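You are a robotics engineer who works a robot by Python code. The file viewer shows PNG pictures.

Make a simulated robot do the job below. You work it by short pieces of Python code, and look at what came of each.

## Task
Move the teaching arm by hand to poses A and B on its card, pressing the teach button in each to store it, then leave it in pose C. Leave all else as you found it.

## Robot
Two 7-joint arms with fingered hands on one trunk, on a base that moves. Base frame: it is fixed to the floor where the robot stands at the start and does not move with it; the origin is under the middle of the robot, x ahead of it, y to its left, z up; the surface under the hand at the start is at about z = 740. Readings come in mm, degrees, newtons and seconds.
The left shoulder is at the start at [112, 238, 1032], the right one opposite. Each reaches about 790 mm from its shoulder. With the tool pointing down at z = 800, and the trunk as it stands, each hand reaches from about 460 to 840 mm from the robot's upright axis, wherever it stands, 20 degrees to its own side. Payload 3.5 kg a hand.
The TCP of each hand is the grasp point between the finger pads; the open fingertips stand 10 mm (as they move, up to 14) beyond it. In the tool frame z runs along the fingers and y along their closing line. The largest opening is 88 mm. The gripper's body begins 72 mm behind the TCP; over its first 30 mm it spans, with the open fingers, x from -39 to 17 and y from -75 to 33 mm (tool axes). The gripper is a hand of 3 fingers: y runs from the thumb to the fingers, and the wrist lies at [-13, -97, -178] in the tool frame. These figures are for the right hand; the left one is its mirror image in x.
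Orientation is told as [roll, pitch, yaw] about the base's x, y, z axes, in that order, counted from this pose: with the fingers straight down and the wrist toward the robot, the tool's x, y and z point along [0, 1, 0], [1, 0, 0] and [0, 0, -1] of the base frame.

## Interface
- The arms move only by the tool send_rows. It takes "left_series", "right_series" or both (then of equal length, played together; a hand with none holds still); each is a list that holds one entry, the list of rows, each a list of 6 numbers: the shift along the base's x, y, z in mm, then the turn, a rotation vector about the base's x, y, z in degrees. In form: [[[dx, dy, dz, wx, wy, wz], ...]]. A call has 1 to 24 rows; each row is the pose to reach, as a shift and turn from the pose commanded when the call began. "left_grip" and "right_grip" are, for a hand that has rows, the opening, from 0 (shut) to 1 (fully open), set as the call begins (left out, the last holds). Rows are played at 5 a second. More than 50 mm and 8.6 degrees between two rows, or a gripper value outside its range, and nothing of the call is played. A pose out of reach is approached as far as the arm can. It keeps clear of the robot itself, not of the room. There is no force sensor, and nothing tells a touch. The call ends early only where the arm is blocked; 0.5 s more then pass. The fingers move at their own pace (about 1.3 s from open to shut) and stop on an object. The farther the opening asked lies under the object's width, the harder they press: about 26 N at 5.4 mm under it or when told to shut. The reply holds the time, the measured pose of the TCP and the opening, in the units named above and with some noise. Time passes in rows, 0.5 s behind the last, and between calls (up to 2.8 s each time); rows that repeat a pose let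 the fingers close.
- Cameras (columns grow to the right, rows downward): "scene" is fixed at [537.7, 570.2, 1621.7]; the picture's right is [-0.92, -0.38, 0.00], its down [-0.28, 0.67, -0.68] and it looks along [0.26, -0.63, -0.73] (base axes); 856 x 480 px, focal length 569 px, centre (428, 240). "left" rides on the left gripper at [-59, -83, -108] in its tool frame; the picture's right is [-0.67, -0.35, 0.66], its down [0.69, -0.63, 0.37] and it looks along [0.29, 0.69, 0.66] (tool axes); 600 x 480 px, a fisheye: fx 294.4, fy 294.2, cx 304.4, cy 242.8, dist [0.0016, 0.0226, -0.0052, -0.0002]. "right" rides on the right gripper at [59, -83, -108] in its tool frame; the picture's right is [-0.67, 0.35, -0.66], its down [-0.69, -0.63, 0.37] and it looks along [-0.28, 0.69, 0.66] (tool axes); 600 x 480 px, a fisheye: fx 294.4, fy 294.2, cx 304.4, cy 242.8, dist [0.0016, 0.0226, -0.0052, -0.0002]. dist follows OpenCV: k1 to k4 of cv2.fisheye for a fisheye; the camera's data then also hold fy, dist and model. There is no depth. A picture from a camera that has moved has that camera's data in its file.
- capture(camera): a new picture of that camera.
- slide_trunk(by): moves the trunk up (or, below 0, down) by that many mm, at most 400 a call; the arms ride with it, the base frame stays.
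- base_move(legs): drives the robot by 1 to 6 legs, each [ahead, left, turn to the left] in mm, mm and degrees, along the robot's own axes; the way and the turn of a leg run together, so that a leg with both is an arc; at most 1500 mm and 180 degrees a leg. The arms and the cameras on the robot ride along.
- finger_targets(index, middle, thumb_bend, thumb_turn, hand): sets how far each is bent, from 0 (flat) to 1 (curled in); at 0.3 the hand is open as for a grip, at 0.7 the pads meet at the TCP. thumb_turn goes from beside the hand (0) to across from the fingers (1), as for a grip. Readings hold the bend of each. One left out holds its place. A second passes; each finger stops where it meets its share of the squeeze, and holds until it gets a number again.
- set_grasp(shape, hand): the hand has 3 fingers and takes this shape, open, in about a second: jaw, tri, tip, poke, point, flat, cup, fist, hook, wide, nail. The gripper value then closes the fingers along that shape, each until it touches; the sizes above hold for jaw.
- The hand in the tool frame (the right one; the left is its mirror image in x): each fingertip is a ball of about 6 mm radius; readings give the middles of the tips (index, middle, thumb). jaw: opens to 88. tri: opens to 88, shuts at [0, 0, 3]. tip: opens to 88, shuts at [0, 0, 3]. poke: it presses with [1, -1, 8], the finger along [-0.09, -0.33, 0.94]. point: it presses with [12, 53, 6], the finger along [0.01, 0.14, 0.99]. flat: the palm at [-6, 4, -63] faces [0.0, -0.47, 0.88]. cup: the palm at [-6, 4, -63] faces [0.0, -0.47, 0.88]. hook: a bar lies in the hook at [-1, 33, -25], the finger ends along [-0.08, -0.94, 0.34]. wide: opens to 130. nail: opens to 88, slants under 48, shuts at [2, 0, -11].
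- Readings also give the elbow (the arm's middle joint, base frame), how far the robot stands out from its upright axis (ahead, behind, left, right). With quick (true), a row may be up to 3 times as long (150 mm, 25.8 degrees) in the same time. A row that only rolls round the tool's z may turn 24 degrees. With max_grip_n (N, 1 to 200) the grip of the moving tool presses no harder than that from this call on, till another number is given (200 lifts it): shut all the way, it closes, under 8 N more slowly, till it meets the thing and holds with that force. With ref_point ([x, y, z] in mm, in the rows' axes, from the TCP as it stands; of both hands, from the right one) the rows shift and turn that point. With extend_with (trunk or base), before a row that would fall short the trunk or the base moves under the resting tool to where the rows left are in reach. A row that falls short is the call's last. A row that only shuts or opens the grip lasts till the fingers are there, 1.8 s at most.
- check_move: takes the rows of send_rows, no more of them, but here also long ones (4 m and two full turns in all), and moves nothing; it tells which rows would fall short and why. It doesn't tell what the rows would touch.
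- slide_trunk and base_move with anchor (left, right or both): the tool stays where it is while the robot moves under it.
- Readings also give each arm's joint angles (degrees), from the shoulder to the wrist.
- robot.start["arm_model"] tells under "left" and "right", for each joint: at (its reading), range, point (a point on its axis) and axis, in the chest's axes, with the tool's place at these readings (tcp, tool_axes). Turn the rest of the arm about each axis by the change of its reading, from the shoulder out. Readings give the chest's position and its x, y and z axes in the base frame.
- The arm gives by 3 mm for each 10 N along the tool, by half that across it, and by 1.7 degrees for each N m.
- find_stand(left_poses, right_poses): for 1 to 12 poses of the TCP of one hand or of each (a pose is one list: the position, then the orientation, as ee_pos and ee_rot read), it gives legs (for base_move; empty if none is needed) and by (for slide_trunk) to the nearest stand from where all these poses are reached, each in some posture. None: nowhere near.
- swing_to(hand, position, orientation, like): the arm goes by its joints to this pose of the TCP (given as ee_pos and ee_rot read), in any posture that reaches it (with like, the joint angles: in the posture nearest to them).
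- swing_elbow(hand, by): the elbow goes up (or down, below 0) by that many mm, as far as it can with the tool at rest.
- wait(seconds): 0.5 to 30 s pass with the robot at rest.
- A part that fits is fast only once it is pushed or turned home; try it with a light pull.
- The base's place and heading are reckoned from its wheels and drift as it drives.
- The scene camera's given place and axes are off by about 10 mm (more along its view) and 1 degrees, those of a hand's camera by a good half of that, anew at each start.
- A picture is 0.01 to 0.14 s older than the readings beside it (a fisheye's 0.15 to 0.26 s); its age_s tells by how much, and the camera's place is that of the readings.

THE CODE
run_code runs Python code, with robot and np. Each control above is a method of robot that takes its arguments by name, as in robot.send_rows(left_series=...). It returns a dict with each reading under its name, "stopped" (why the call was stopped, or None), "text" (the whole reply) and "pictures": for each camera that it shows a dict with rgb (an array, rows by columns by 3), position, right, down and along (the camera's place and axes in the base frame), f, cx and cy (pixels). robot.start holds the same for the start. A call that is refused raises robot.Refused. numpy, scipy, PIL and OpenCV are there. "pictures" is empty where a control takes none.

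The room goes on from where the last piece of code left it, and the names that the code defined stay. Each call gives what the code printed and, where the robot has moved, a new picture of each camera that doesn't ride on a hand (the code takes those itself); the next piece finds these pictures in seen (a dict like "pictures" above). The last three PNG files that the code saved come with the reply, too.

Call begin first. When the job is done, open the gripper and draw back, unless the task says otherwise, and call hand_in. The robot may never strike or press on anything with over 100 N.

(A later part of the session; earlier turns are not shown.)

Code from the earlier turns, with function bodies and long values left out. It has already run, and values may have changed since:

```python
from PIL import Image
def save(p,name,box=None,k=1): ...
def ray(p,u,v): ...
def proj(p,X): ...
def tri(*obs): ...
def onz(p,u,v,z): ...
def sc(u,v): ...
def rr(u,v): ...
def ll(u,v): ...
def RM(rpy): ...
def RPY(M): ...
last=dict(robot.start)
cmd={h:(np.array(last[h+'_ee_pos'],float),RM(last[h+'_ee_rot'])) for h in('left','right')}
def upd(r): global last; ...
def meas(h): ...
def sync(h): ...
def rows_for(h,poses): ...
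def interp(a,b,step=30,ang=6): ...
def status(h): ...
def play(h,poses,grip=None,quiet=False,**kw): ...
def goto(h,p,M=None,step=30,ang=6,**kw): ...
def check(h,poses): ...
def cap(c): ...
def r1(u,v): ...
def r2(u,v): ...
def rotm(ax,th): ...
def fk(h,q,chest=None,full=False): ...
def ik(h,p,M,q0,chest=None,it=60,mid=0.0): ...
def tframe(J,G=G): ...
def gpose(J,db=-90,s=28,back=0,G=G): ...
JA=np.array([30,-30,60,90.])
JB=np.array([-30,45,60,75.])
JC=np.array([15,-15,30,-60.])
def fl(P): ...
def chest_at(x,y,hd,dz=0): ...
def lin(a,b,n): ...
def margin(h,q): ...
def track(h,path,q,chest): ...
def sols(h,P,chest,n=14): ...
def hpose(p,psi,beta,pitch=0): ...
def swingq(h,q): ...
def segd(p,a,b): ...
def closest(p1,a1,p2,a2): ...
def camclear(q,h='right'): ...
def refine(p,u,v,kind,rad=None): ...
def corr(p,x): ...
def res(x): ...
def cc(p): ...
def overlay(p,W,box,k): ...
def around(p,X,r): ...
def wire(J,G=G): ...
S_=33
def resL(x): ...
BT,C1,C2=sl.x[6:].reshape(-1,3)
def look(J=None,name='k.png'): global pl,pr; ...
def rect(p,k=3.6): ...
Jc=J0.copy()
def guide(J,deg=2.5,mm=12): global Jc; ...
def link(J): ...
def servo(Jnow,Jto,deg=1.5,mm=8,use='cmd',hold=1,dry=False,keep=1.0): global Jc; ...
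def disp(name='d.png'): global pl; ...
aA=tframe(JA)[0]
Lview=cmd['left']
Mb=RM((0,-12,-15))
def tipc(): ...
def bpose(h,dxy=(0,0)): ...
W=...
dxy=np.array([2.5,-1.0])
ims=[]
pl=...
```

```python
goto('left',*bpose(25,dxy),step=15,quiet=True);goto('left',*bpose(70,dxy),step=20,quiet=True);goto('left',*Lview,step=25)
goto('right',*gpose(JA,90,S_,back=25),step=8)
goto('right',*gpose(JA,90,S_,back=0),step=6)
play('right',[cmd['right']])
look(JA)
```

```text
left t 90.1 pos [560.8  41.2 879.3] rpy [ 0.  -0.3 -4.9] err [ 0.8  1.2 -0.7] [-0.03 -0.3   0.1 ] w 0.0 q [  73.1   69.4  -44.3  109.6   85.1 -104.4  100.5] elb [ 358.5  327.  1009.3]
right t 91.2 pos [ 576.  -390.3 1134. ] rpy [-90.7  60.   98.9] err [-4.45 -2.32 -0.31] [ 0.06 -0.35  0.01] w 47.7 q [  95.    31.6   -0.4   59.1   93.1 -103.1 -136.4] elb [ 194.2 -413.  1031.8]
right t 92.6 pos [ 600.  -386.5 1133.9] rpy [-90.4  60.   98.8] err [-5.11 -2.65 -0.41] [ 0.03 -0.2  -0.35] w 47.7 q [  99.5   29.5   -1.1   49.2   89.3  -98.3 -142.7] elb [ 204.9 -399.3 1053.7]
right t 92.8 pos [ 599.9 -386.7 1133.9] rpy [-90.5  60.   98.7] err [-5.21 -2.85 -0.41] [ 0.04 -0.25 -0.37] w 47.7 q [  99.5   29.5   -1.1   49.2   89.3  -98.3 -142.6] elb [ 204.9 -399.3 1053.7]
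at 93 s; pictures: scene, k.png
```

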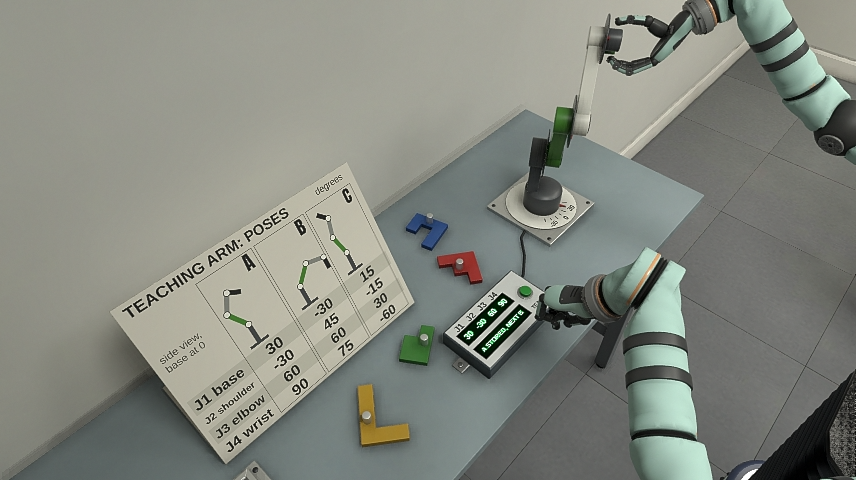

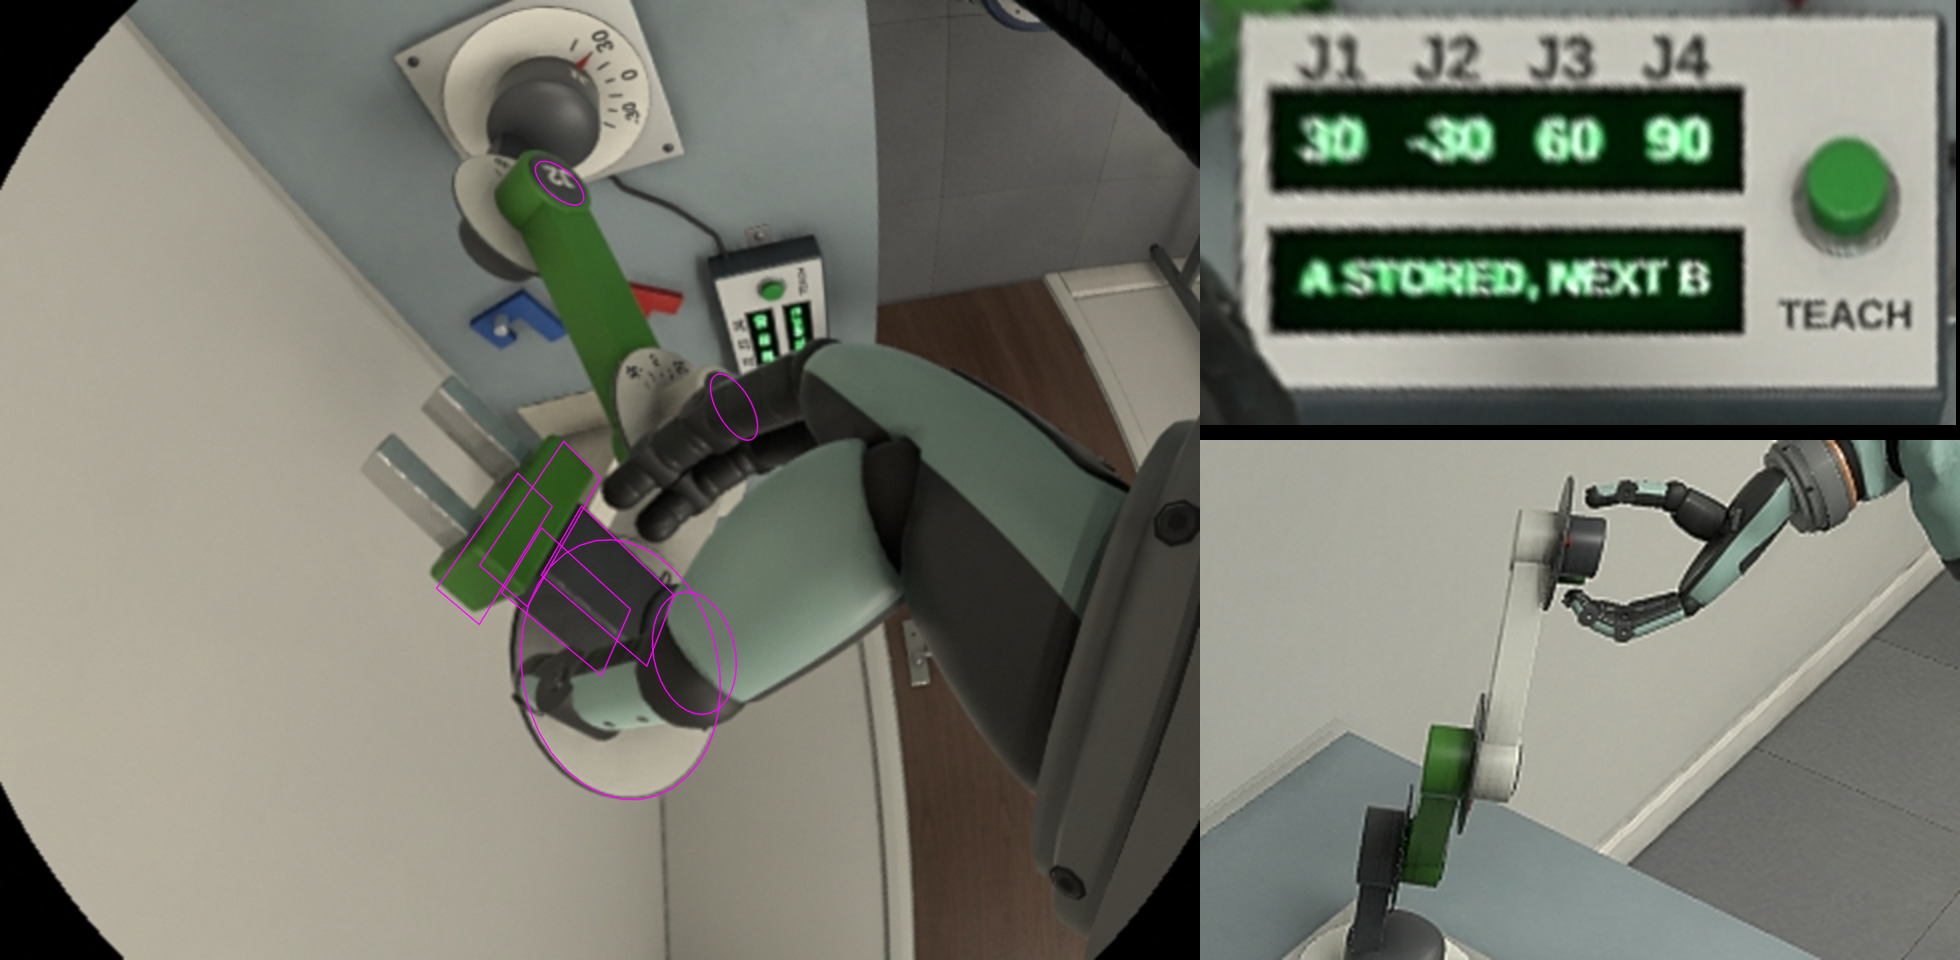

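```python
sync('right')
goto('right',*gpose(JA,90,S_,back=0),step=3)
play('right',[cmd['right']]*4,grip=0.0);print(last['right_fingertips'])
ok=servo(JA,[15,-28,60,90],deg=1.5)
if ok: ok=servo([15,-28,60,90],[5,-5,60,85],deg=1.5)
look(Jc)
```

```text
right t 93.7 pos [ 607.7 -382.  1134.7] rpy [-90.4  60.   99.3] err [2.59 1.85 0.39] [ 0.03 -0.2   0.15] w 47.7 q [ 101.    28.9   -1.2   46.3   88.8  -97.4 -144.4] elb [ 203.8 -393.5 1060.8]
right t 96.2 pos [ 607.8 -381.8 1134.4] rpy [-90.3  59.9  99.4] err [2.69 2.05 0.09] [ 0.12 -0.13  0.16] w 16.2 q [ 101.    28.9   -1.2   46.4   88.9  -97.5 -144.3] elb [ 203.4 -395.3 1060.9]
[[5.5, 14.0, 2.9], [-9.4, 15.6, 4.0], [0.5, -16.3, 1.8]]
grip offset [0. 0. 0.] [ 0. -0. -0.]
right t 98.7 pos [ 603.2 -370.9 1132.6] rpy [-89.9  58.2  84.9] err [ 4.5  2.8 -0.9] [-0.19  0.07  0.32] w 16.1 q [  95.8   28.1   -6.8   62.8   76.8  -94.2 -121.5] elb [ 204.9 -396.  1029.4]
tips [[2.3, 12.7, 2.6], [-8.7, 14.4, 1.7], [-1.7, -17.2, 1.9]]
grip offset [0. 0. 0.] [ 0. -0.  0.]
right t 102.4 pos [ 572.6 -448.7 1100.6] rpy [-89.7  40.5  74.6] err [ 1.72  3.42 -4.61] [-0.42  0.35 -0.09] w 14.8 q [  83.8   33.     0.5   72.4   77.1  -87.7 -110.8] elb [ 172.9 -434.3  980.1]
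tips [[2.9, 13.4, 3.6], [-9.0, 15.2, 2.1], [-1.1, -15.6, 1.8]]
at 102 s; pictures: scene, k.png
```

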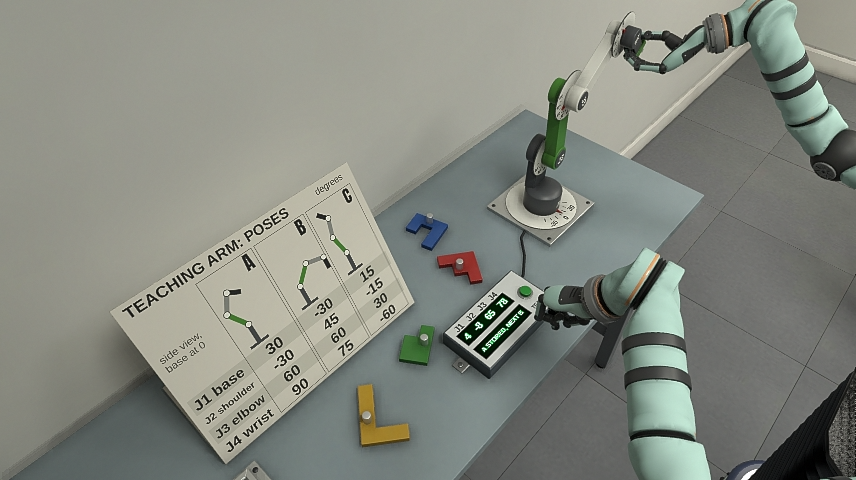

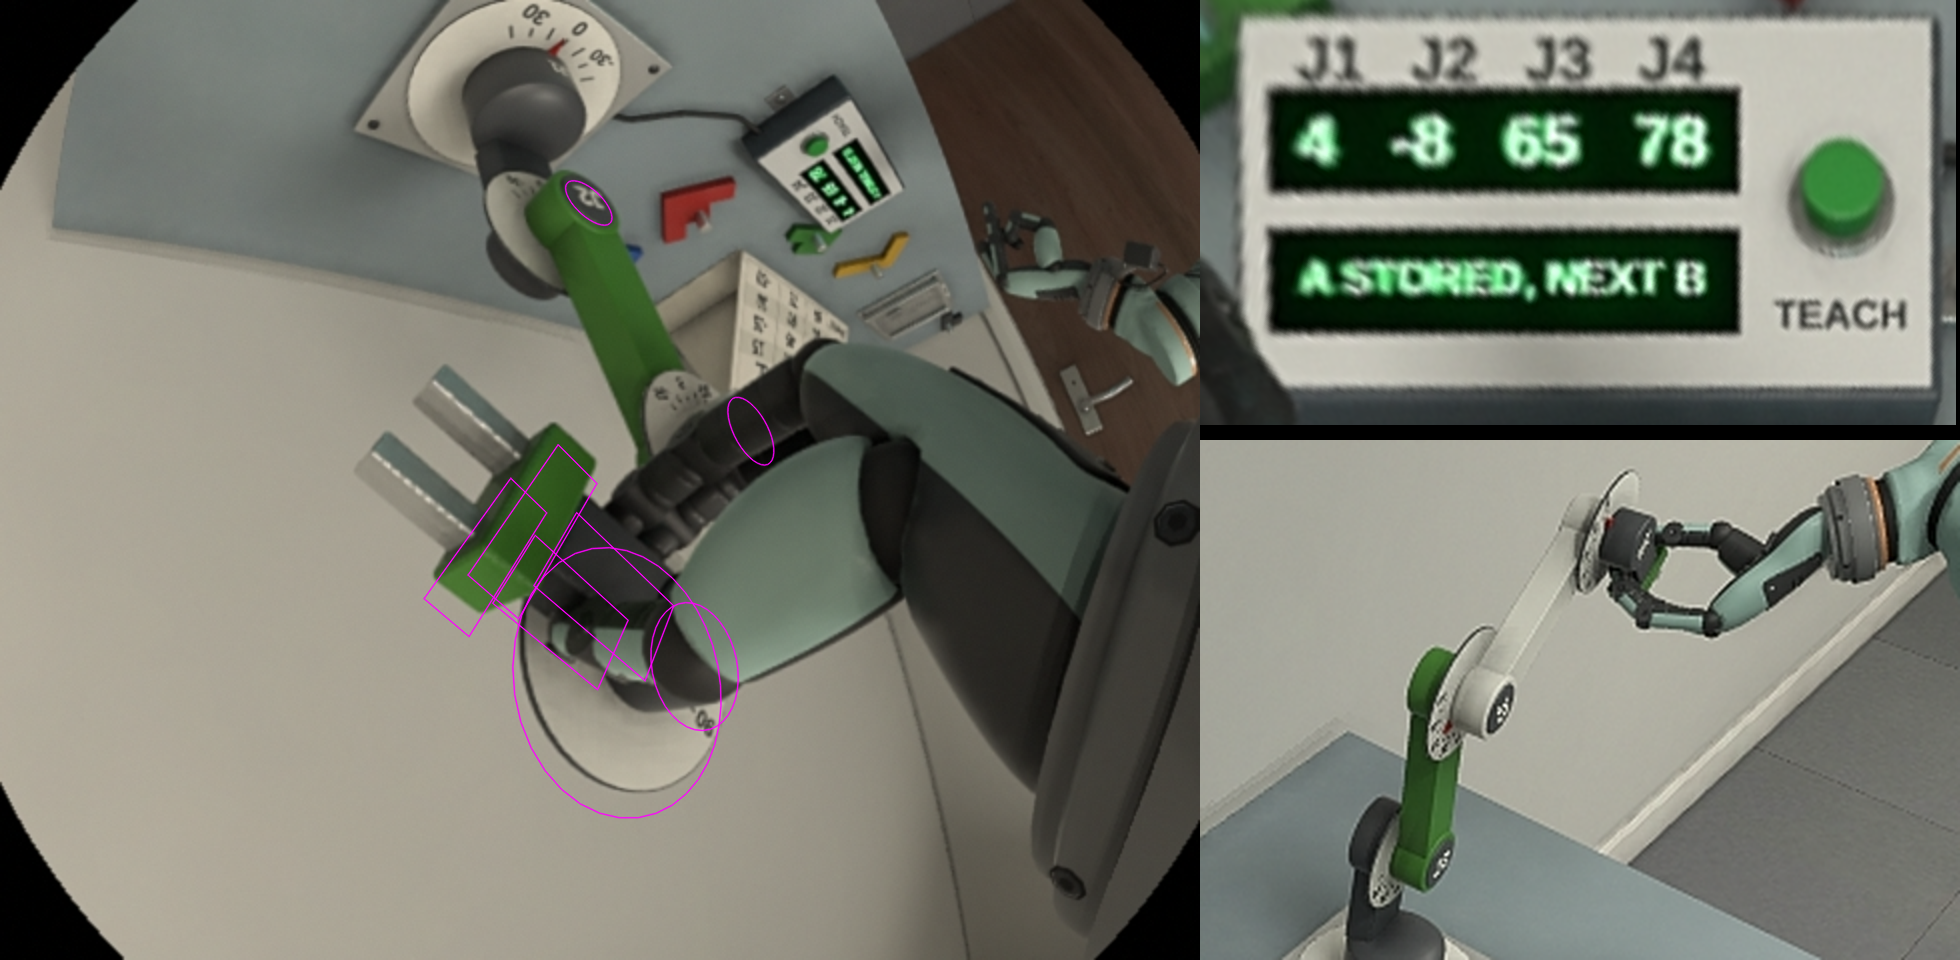

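```python
servo([4,-8,65,78],[-25,38,60,76],deg=1.6,mm=10)
look(Jc)
```

```text
grip offset [ 1.14 -5.49  2.15] [-0.74 -0.68  5.  ]
right t 109.5 pos [ 451.  -473.3  962.1] rpy [-90.6   1.5  45.3] err [ 3.04  3.21 -1.42] [-0.33  0.37  0.03] w 16.0 q [ 42.3  11.9  12.7 114.3  37.5 -59.7 -83. ] elb [  54.6 -353.2  774.3]
tips [[3.8, 15.0, 4.5], [-11.6, 15.7, 3.0], [0.5, -15.2, 2.0]]
at 109 s; pictures: scene, k.png
```

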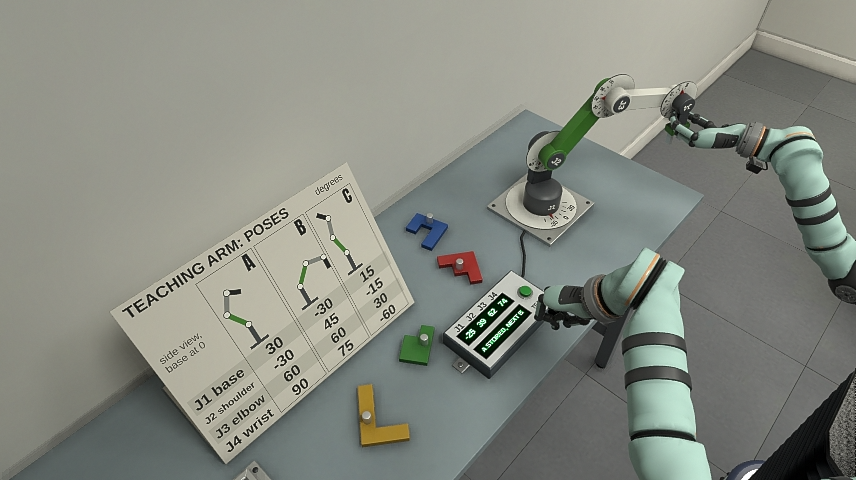

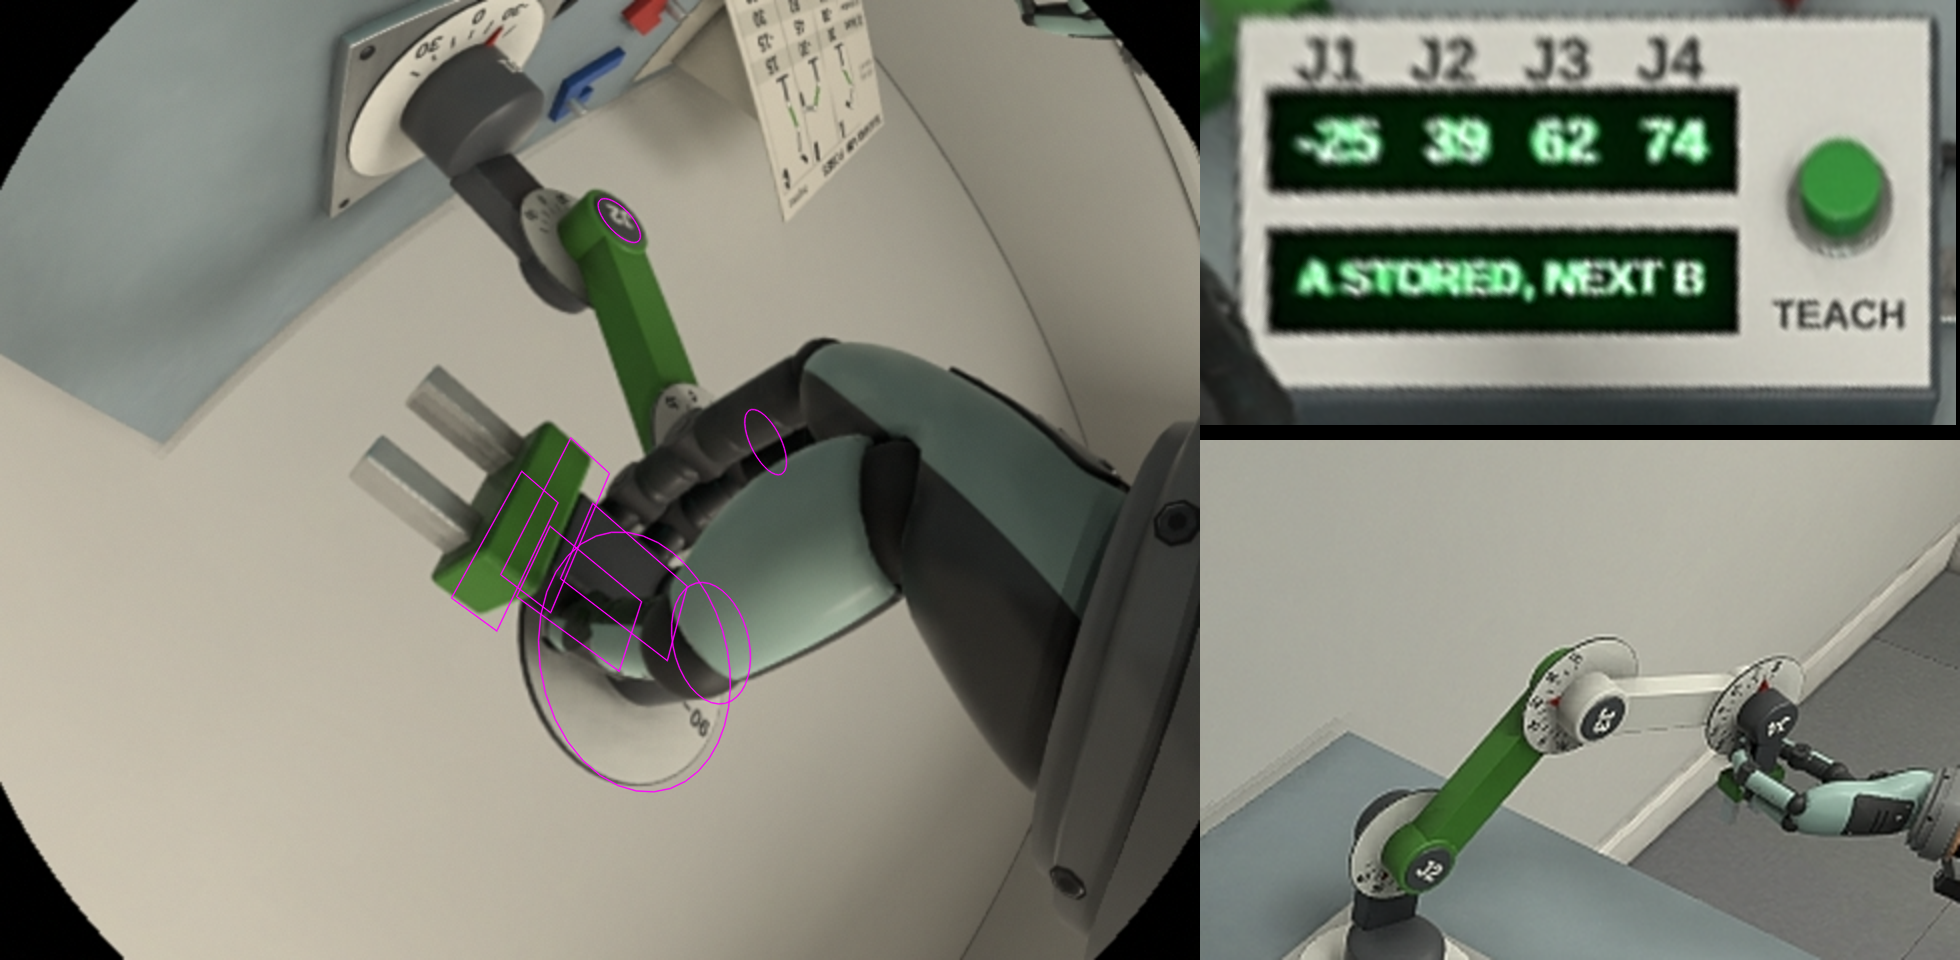

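```python
servo([-25,39,62,74],JB,deg=0.8,mm=5)
disp()
```

```text
grip offset [-8.01 -5.91  2.15] [-0.74 -0.67  4.  ]
right t 111.4 pos [ 434.7 -459.1  940.5] rpy [-90.8  -3.2  40.4] err [ 2.86  2.47 -1.63] [-0.59  0.54  0.13] w 15.8 q [ 36.2  12.3   5.8 117.5  21.9 -50.9 -70.4] elb [  27.2 -345.7  761.4]
tips [[3.1, 14.1, 4.3], [-9.8, 16.0, 2.8], [1.0, -16.4, 1.6]]
at 111 s; pictures: scene, d.png
```

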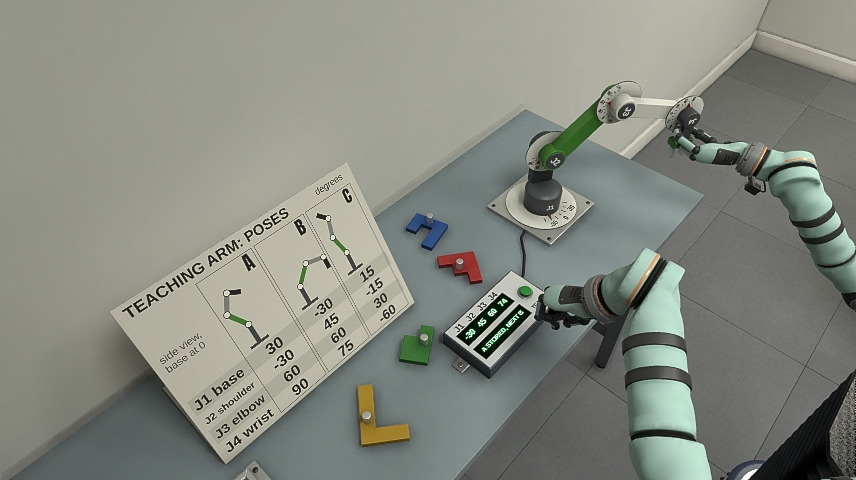

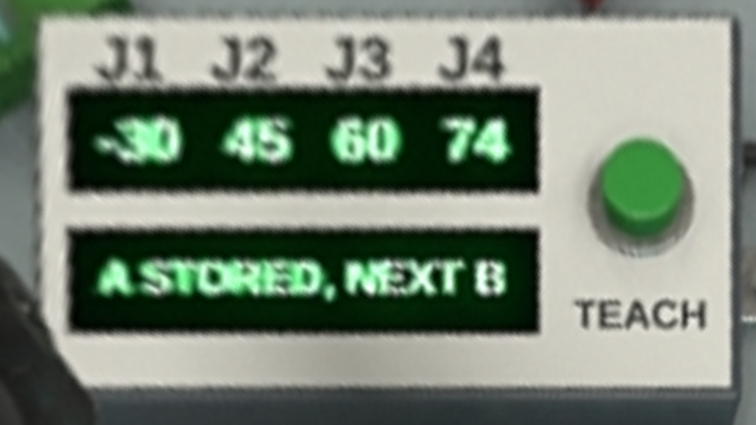

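```python
servo([-30,45,60,74],[-30,45,60,75.3],deg=0.5,mm=5)
disp()
```

```text
grip offset [-7.91 -5.47  2.15] [-0.74 -0.68  5.  ]
right t 112.2 pos [ 434.8 -458.9  938.7] rpy [-90.9  -4.7  40.3] err [ 2.52  2.31 -3.31] [-0.53  0.33  0.01] w 16.3 q [ 35.6  14.    4.2 117.3  19.5 -48.9 -66.4] elb [  22.9 -352.6  762.8]
tips [[3.1, 14.1, 4.3], [-9.8, 16.0, 2.8], [0.2, -16.0, 2.6]]
at 112 s; pictures: scene, d.png
```

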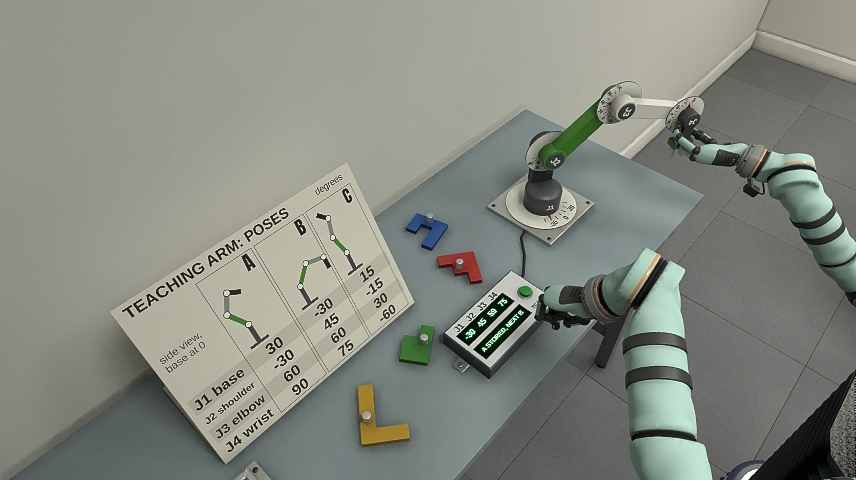

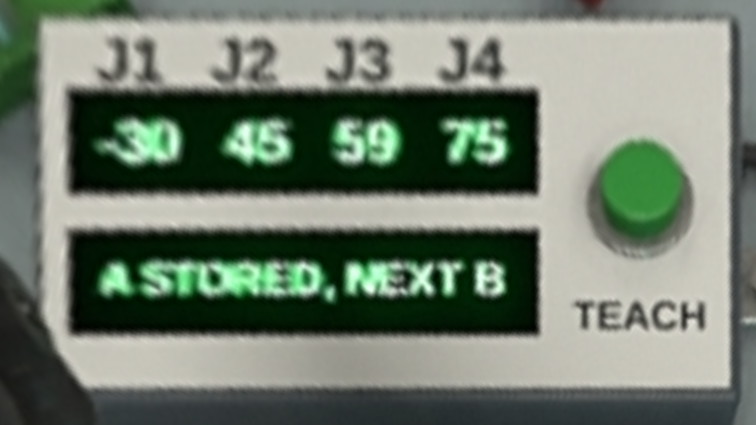

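```python
servo([-30,45.3,59.2,75],[-30,45,60.3,75],deg=0.5,mm=5)
disp()
```

```text
grip offset [-7.25 -4.21  2.15] [-0.73 -0.68  5.8 ]
right t 113.1 pos [ 435.9 -457.1  938.6] rpy [-90.4  -5.5  40.3] err [ 2.49  3.18 -2.04] [-0.14  0.66  0.06] w 16.1 q [ 35.5  13.5   4.3 117.2  19.3 -48.5 -66.1] elb [  22.1 -353.   763.9]
tips [[3.1, 14.1, 4.3], [-10.9, 15.6, 3.2], [0.2, -16.0, 2.6]]
at 113 s; pictures: scene, d.png
```

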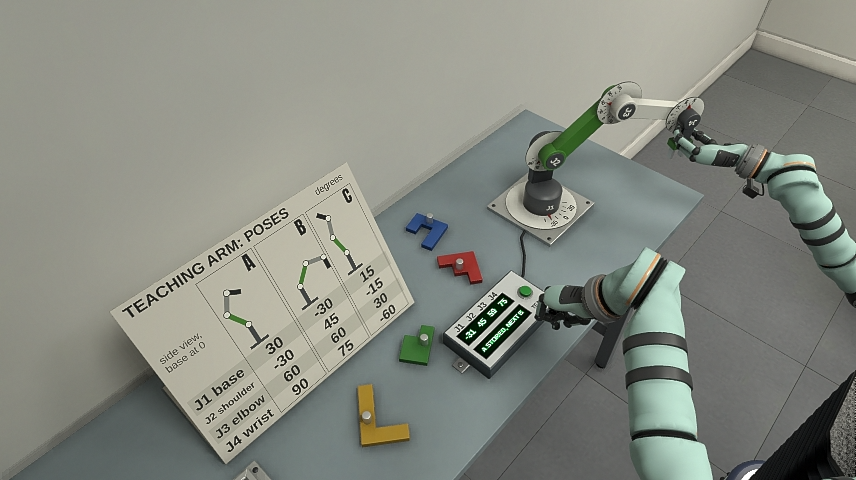

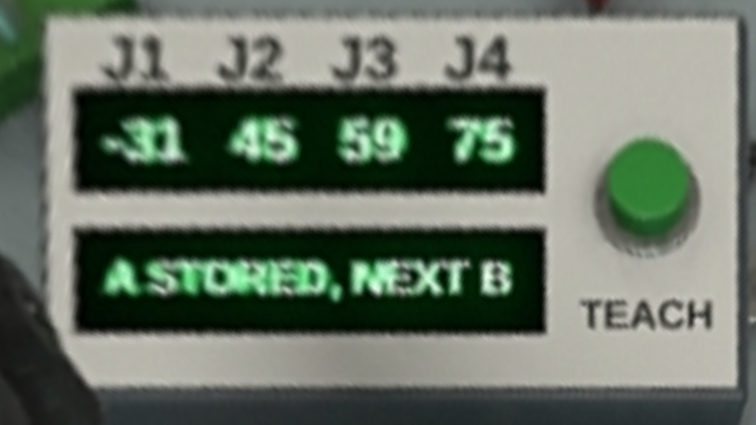

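```python
servo([-30.7,45,59.2,75],[-30,45,60.2,75],deg=0.4,mm=5)
disp()
```

```text
grip offset [-4.56 -3.82  5.24] [-1.43 -0.66  6.9 ]
right t 114.2 pos [ 436.1 -461.9  937.1] rpy [-90.7  -6.6  40.9] err [ 0.51  0.59 -1.1 ] [-0.29  0.41 -0.07] w 16.4 q [ 35.2  14.2   4.4 116.2  19.7 -45.8 -66.4] elb [  19.4 -354.7  761.9]
tips [[3.1, 14.1, 4.3], [-10.9, 15.6, 3.2], [-1.2, -16.0, 2.3]]
at 114 s; pictures: scene, d.png
```

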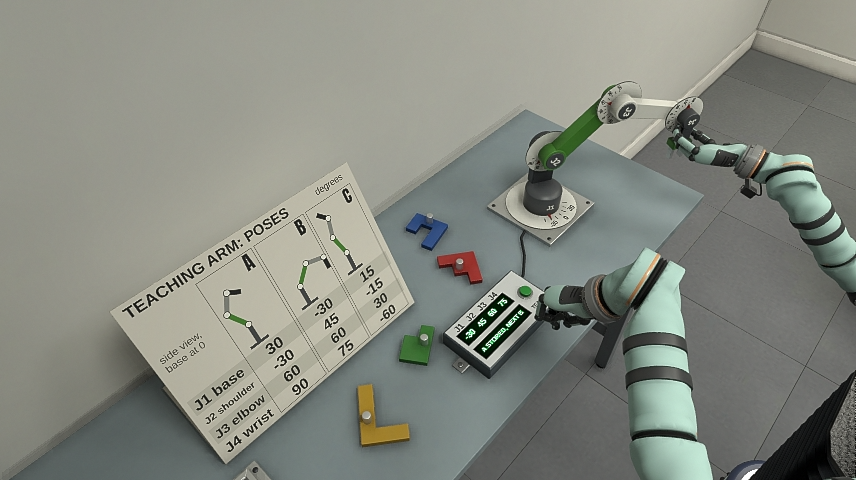

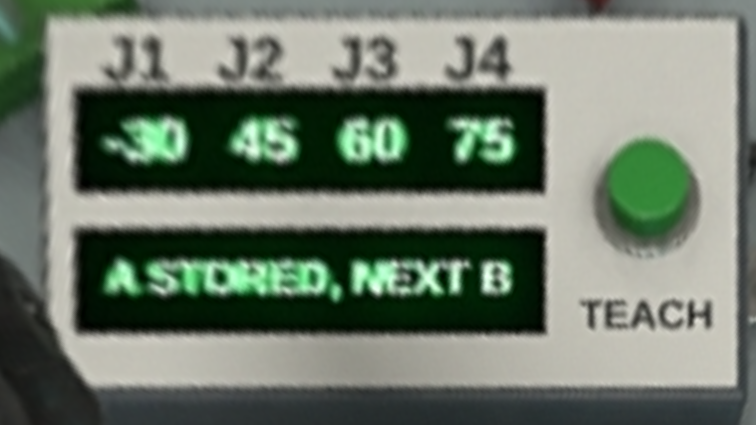

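```python
p0,M0=link(JB);print(M0.T@(meas('right')[0]-p0))
aB=tframe(JB)[0]
print(check('right',[(cmd['right'][0]-45*aB,cmd['right'][1])])['text'])
play('right',[cmd['right']]*3,grip=0.5)
goto('right',cmd['right'][0]-40*aB,step=8)
look(JB)
```

```text
[-2.98 -2.83  5.11]
every row is in reach
right fingertips at the last pose, as now bent (base frame): [[422.0, -420.0, 935.0], [421.0, -419.0, 951.0], [398.0, -438.0, 937.0]]
right t 116.6 pos [ 436.9 -461.2  937.2] rpy [-90.8  -6.9  40.9] err [ 1.31  1.29 -1.  ] [-0.16  0.11 -0.08] w 43.2 q [ 35.3  14.2   4.4 116.   19.6 -45.5 -66.4] elb [  19.4 -354.7  761.9]
right t 118.0 pos [ 410.9 -430.2  938.1] rpy [-91.   -7.   40.7] err [ 0.75  1.42 -0.1 ] [-0.25 -0.09 -0.3 ] w 43.2 q [ 31.3  12.4   0.7 123.8  14.8 -49.6 -61.4] elb [   2.3 -340.8  750.3]
at 118 s; pictures: scene, k.png
```

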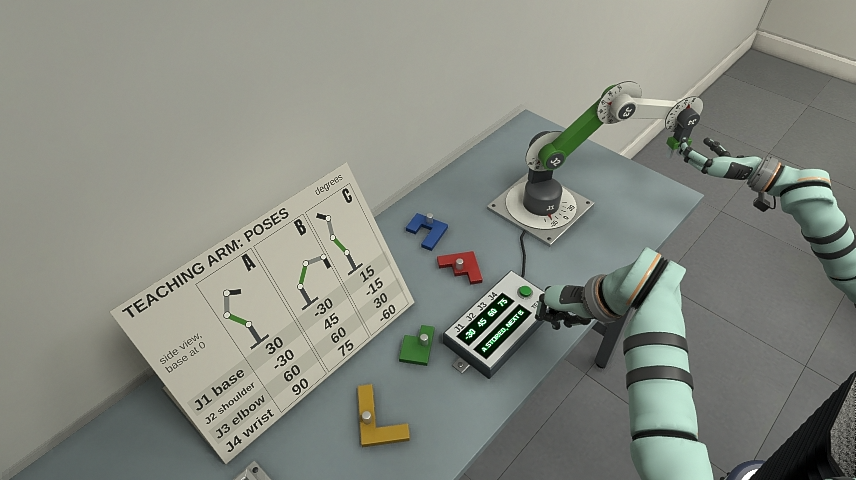

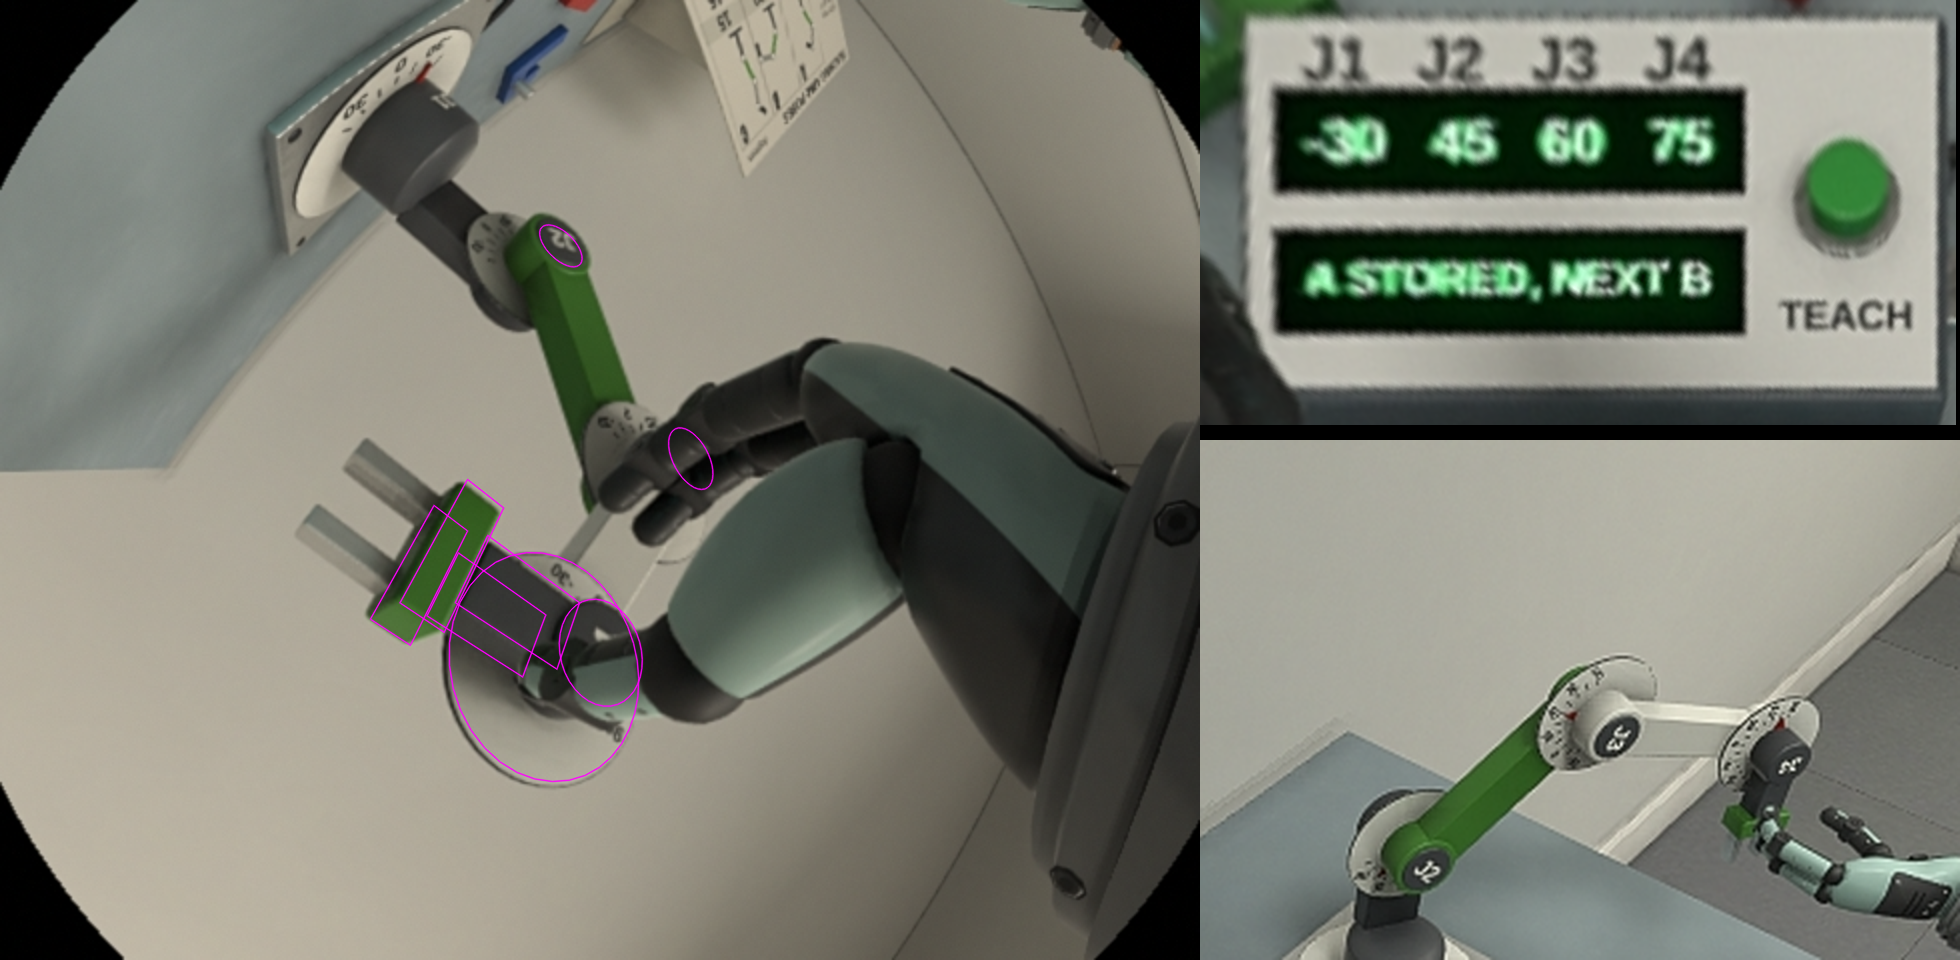

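```python
goto('left',*bpose(70,dxy),step=25,quiet=True);goto('left',*bpose(20,dxy),step=12);print(tipc())
goto('left',*bpose(5,dxy),step=5,quiet=True);print(tipc())
goto('left',*bpose(-3,dxy),step=2.7,quiet=True);print(tipc())
pl=cap('left');save(pl,'l.png',(160,230,420,480),3)
goto('left',*bpose(25,dxy),step=15,quiet=True);goto('left',*bpose(70,dxy),step=20,quiet=True);goto('left',*Lview,step=25)
disp()
```

```text
left t 121.0 pos [632.3 -80.7 809.8] rpy [  0.  -11.9 -14.7] err [-2.28  0.36  1.24] [0.03 0.1  0.3 ] w 0.0 q [ 74.1  46.  -50.   85.7  52.5 -81.1  83.6] elb [376.2 222.3 945.2]
[630.86 -82.91 806.97]
[630.96 -82.21 792.67]
[632.68 -85.57 785.87]
left t 126.4 pos [559.2  38.6 881.7] rpy [ 0.1 -0.2 -5.1] err [-0.8 -1.4  1.7] [ 0.08 -0.21 -0.1 ] w 0.0 q [  73.3   69.1  -43.9  109.6   85.6 -105.1  100.6] elb [ 358.6  328.4 1009.3]
at 126 s; pictures: scene, l.png, d.png
```

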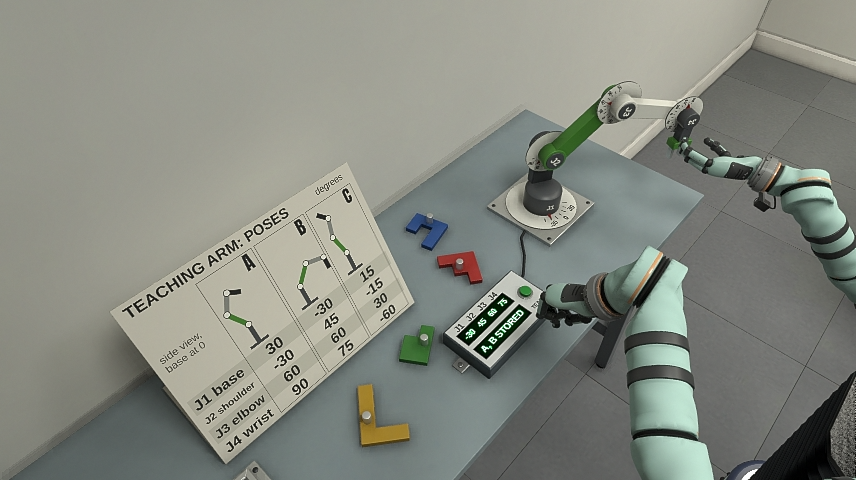

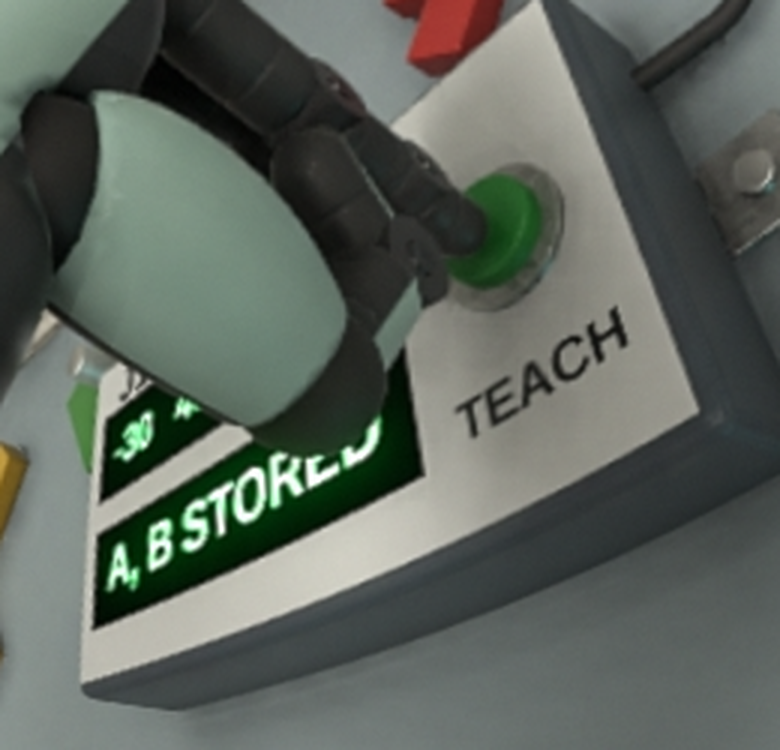

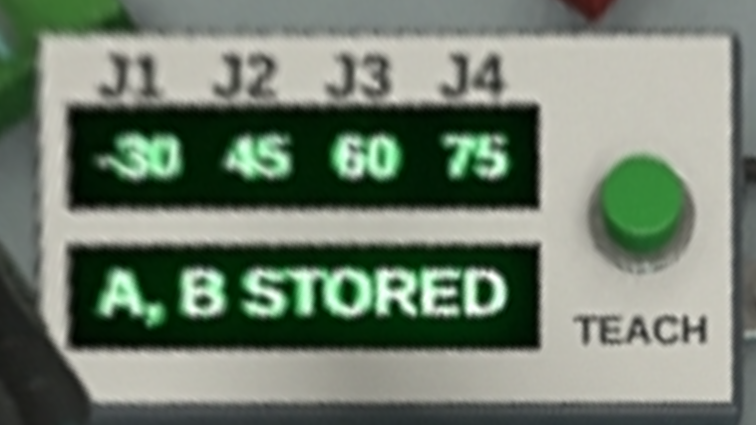

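```python
sync('right')
W1=np.array([-12,22,55,30.]);W2=np.array([3,2,45,-20.])
path=[link(JB)]+[link(x) for x in lin(JB,W1,7)+lin(W1,W2,8)+lin(W2,JC,7)]
print(check('right',path)['text'])
Q,w=track('right',path,last['right_joint angles'],None);print(Q.round(),w)
goto('right',*gpose(JB,90,S_,back=25),step=6,ang=3,grip=0.6)
goto('right',*gpose(JB,90,S_,back=0),step=6)
play('right',[cmd['right']])
look(JB)
```

```text
every row is in reach
right fingertips at the last pose, as now bent (base frame): [[604.0, -335.0, 1227.0], [603.0, -345.0, 1217.0], [607.0, -298.0, 1183.0]]
[[  36.   17.    1.  117.   18.  -53.  -62.]
 [  41.   26.   -0.  116.   29.  -64.  -64.]
 [  46.   34.   -2.  114.   40.  -73.  -67.]
 [  51.   40.   -4.  111.   49.  -80.  -70.]
 [  57.   45.   -7.  107.   57.  -86.  -75.]
 [  64.   49.  -11.  103.   63.  -92.  -80.]
 [  71.   51.  -16.   98.   68.  -97.  -86.]
 [  78.   52.  -21.   93.   71. -101.  -93.]
 [  84.   52.  -26.   88.   72. -105.  -98.]
 [  89.   52.  -32.   84.   73. -108. -104.]
 [  94.   51.  -37.   81.   72. -110. -111.]
 [  99.   49.  -42.   77.   70. -111. -117.]
 [ 103.   48.  -47.   74.   68. -111. -124.]
 [ 107.   47.  -53.   72.   65. -110. -130.]
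 [ 110.   45.  -59.   70.   62. -108. -136.]
 [ 113.   44.  -65.   69.   59. -106. -142.]
 [ 116.   43.  -72.   68.   55. -104. -147.]
 [ 119.   42.  -78.   68.   52. -101. -152.]
 [ 123.   41.  -86.   69.   49.  -99. -156.]
 [ 126.   40.  -93.   69.   46.  -96. -159.]
 [ 128.   39. -100.   71.   42.  -93. -161.]
 [ 131.   38. -107.   72.   38.  -91. -163.]
 [ 134.   37. -114.   74.   33.  -90. -164.]] 0.00022780319050476035
right t 127.3 pos [ 417.  -437.3  934.6] rpy [-90.1   0.   39.5] err [-2.13 -0.44  0.48] [-0.08 -0.06 -0.  ] w 51.5 q [ 33.7  14.6   0.3 122.9  16.6 -57.  -61.8] elb [   8.5 -352.4  756.6]
right t 128.6 pos [ 435.4 -455.6  933.2] rpy [-90.1  -0.1  39.5] err [ 0.37  0.55 -0.92] [-0.01 -0.14 -0.  ] w 51.3 q [ 36.1  17.1   1.4 117.8  18.1 -53.7 -62.3] elb [  21.3 -369.4  764.6]
right t 128.8 pos [ 435.1 -455.5  933.1] rpy [-90.1  -0.1  39.5] err [ 0.07  0.65 -1.02] [-0.01 -0.14 -0.  ] w 51.3 q [ 36.1  17.1   1.3 117.8  18.1 -53.7 -62.3] elb [  21.3 -369.4  764.6]
at 129 s; pictures: scene, k.png
```

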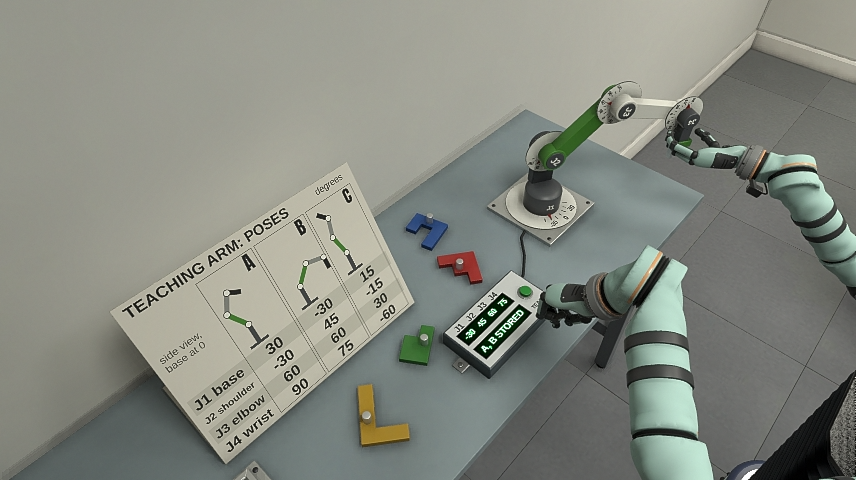

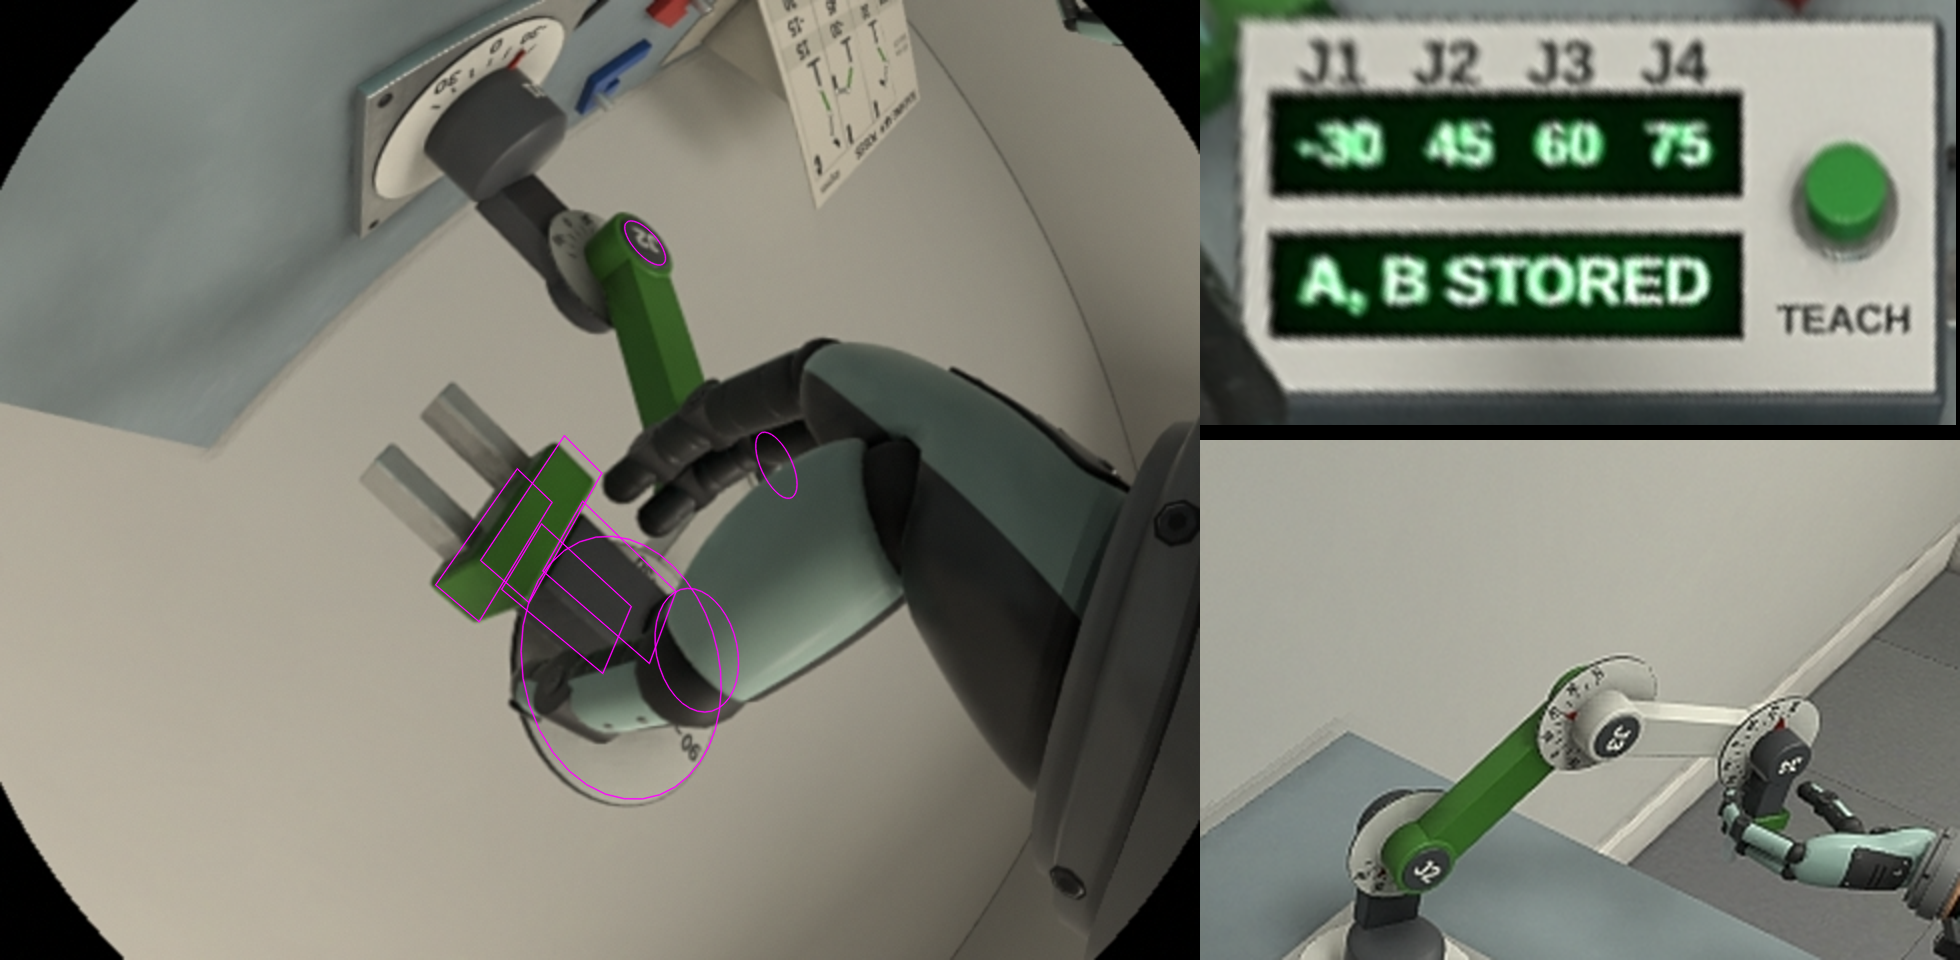

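```python
play('right',[cmd['right']]*4,grip=0.0);print(last['right_fingertips'])
servo(JB,W1,deg=2,mm=10)
look(Jc)
```

```text
right t 131.8 pos [ 435.3 -455.4  932.9] rpy [-90.    0.   39.5] err [ 0.27  0.75 -1.22] [ 0. -0.  0.] w 16.3 q [ 36.1  17.1   1.3 118.   18.2 -54.  -62.3] elb [  21.3 -369.4  764.6]
[[1.4, 13.1, 3.0], [-9.2, 14.7, 2.7], [-0.2, -17.2, 1.7]]
grip offset [0. 0. 0.] [-0.  0.  0.]
right t 136.7 pos [ 484.  -512.3 1063.9] rpy [-89.9  72.2  57.3] err [-5.46 -4.9   3.15] [ 0.69 -0.41 -0.3 ] w 14.9 q [  76.2   48.6  -15.6   93.5   70.3 -106.   -93.5] elb [ 117.1 -494.2  976.8]
tips [[8.2, 12.1, 3.1], [-9.9, 12.1, 3.0], [-1.2, -18.9, 1.8]]
at 137 s; pictures: scene, k.png
```

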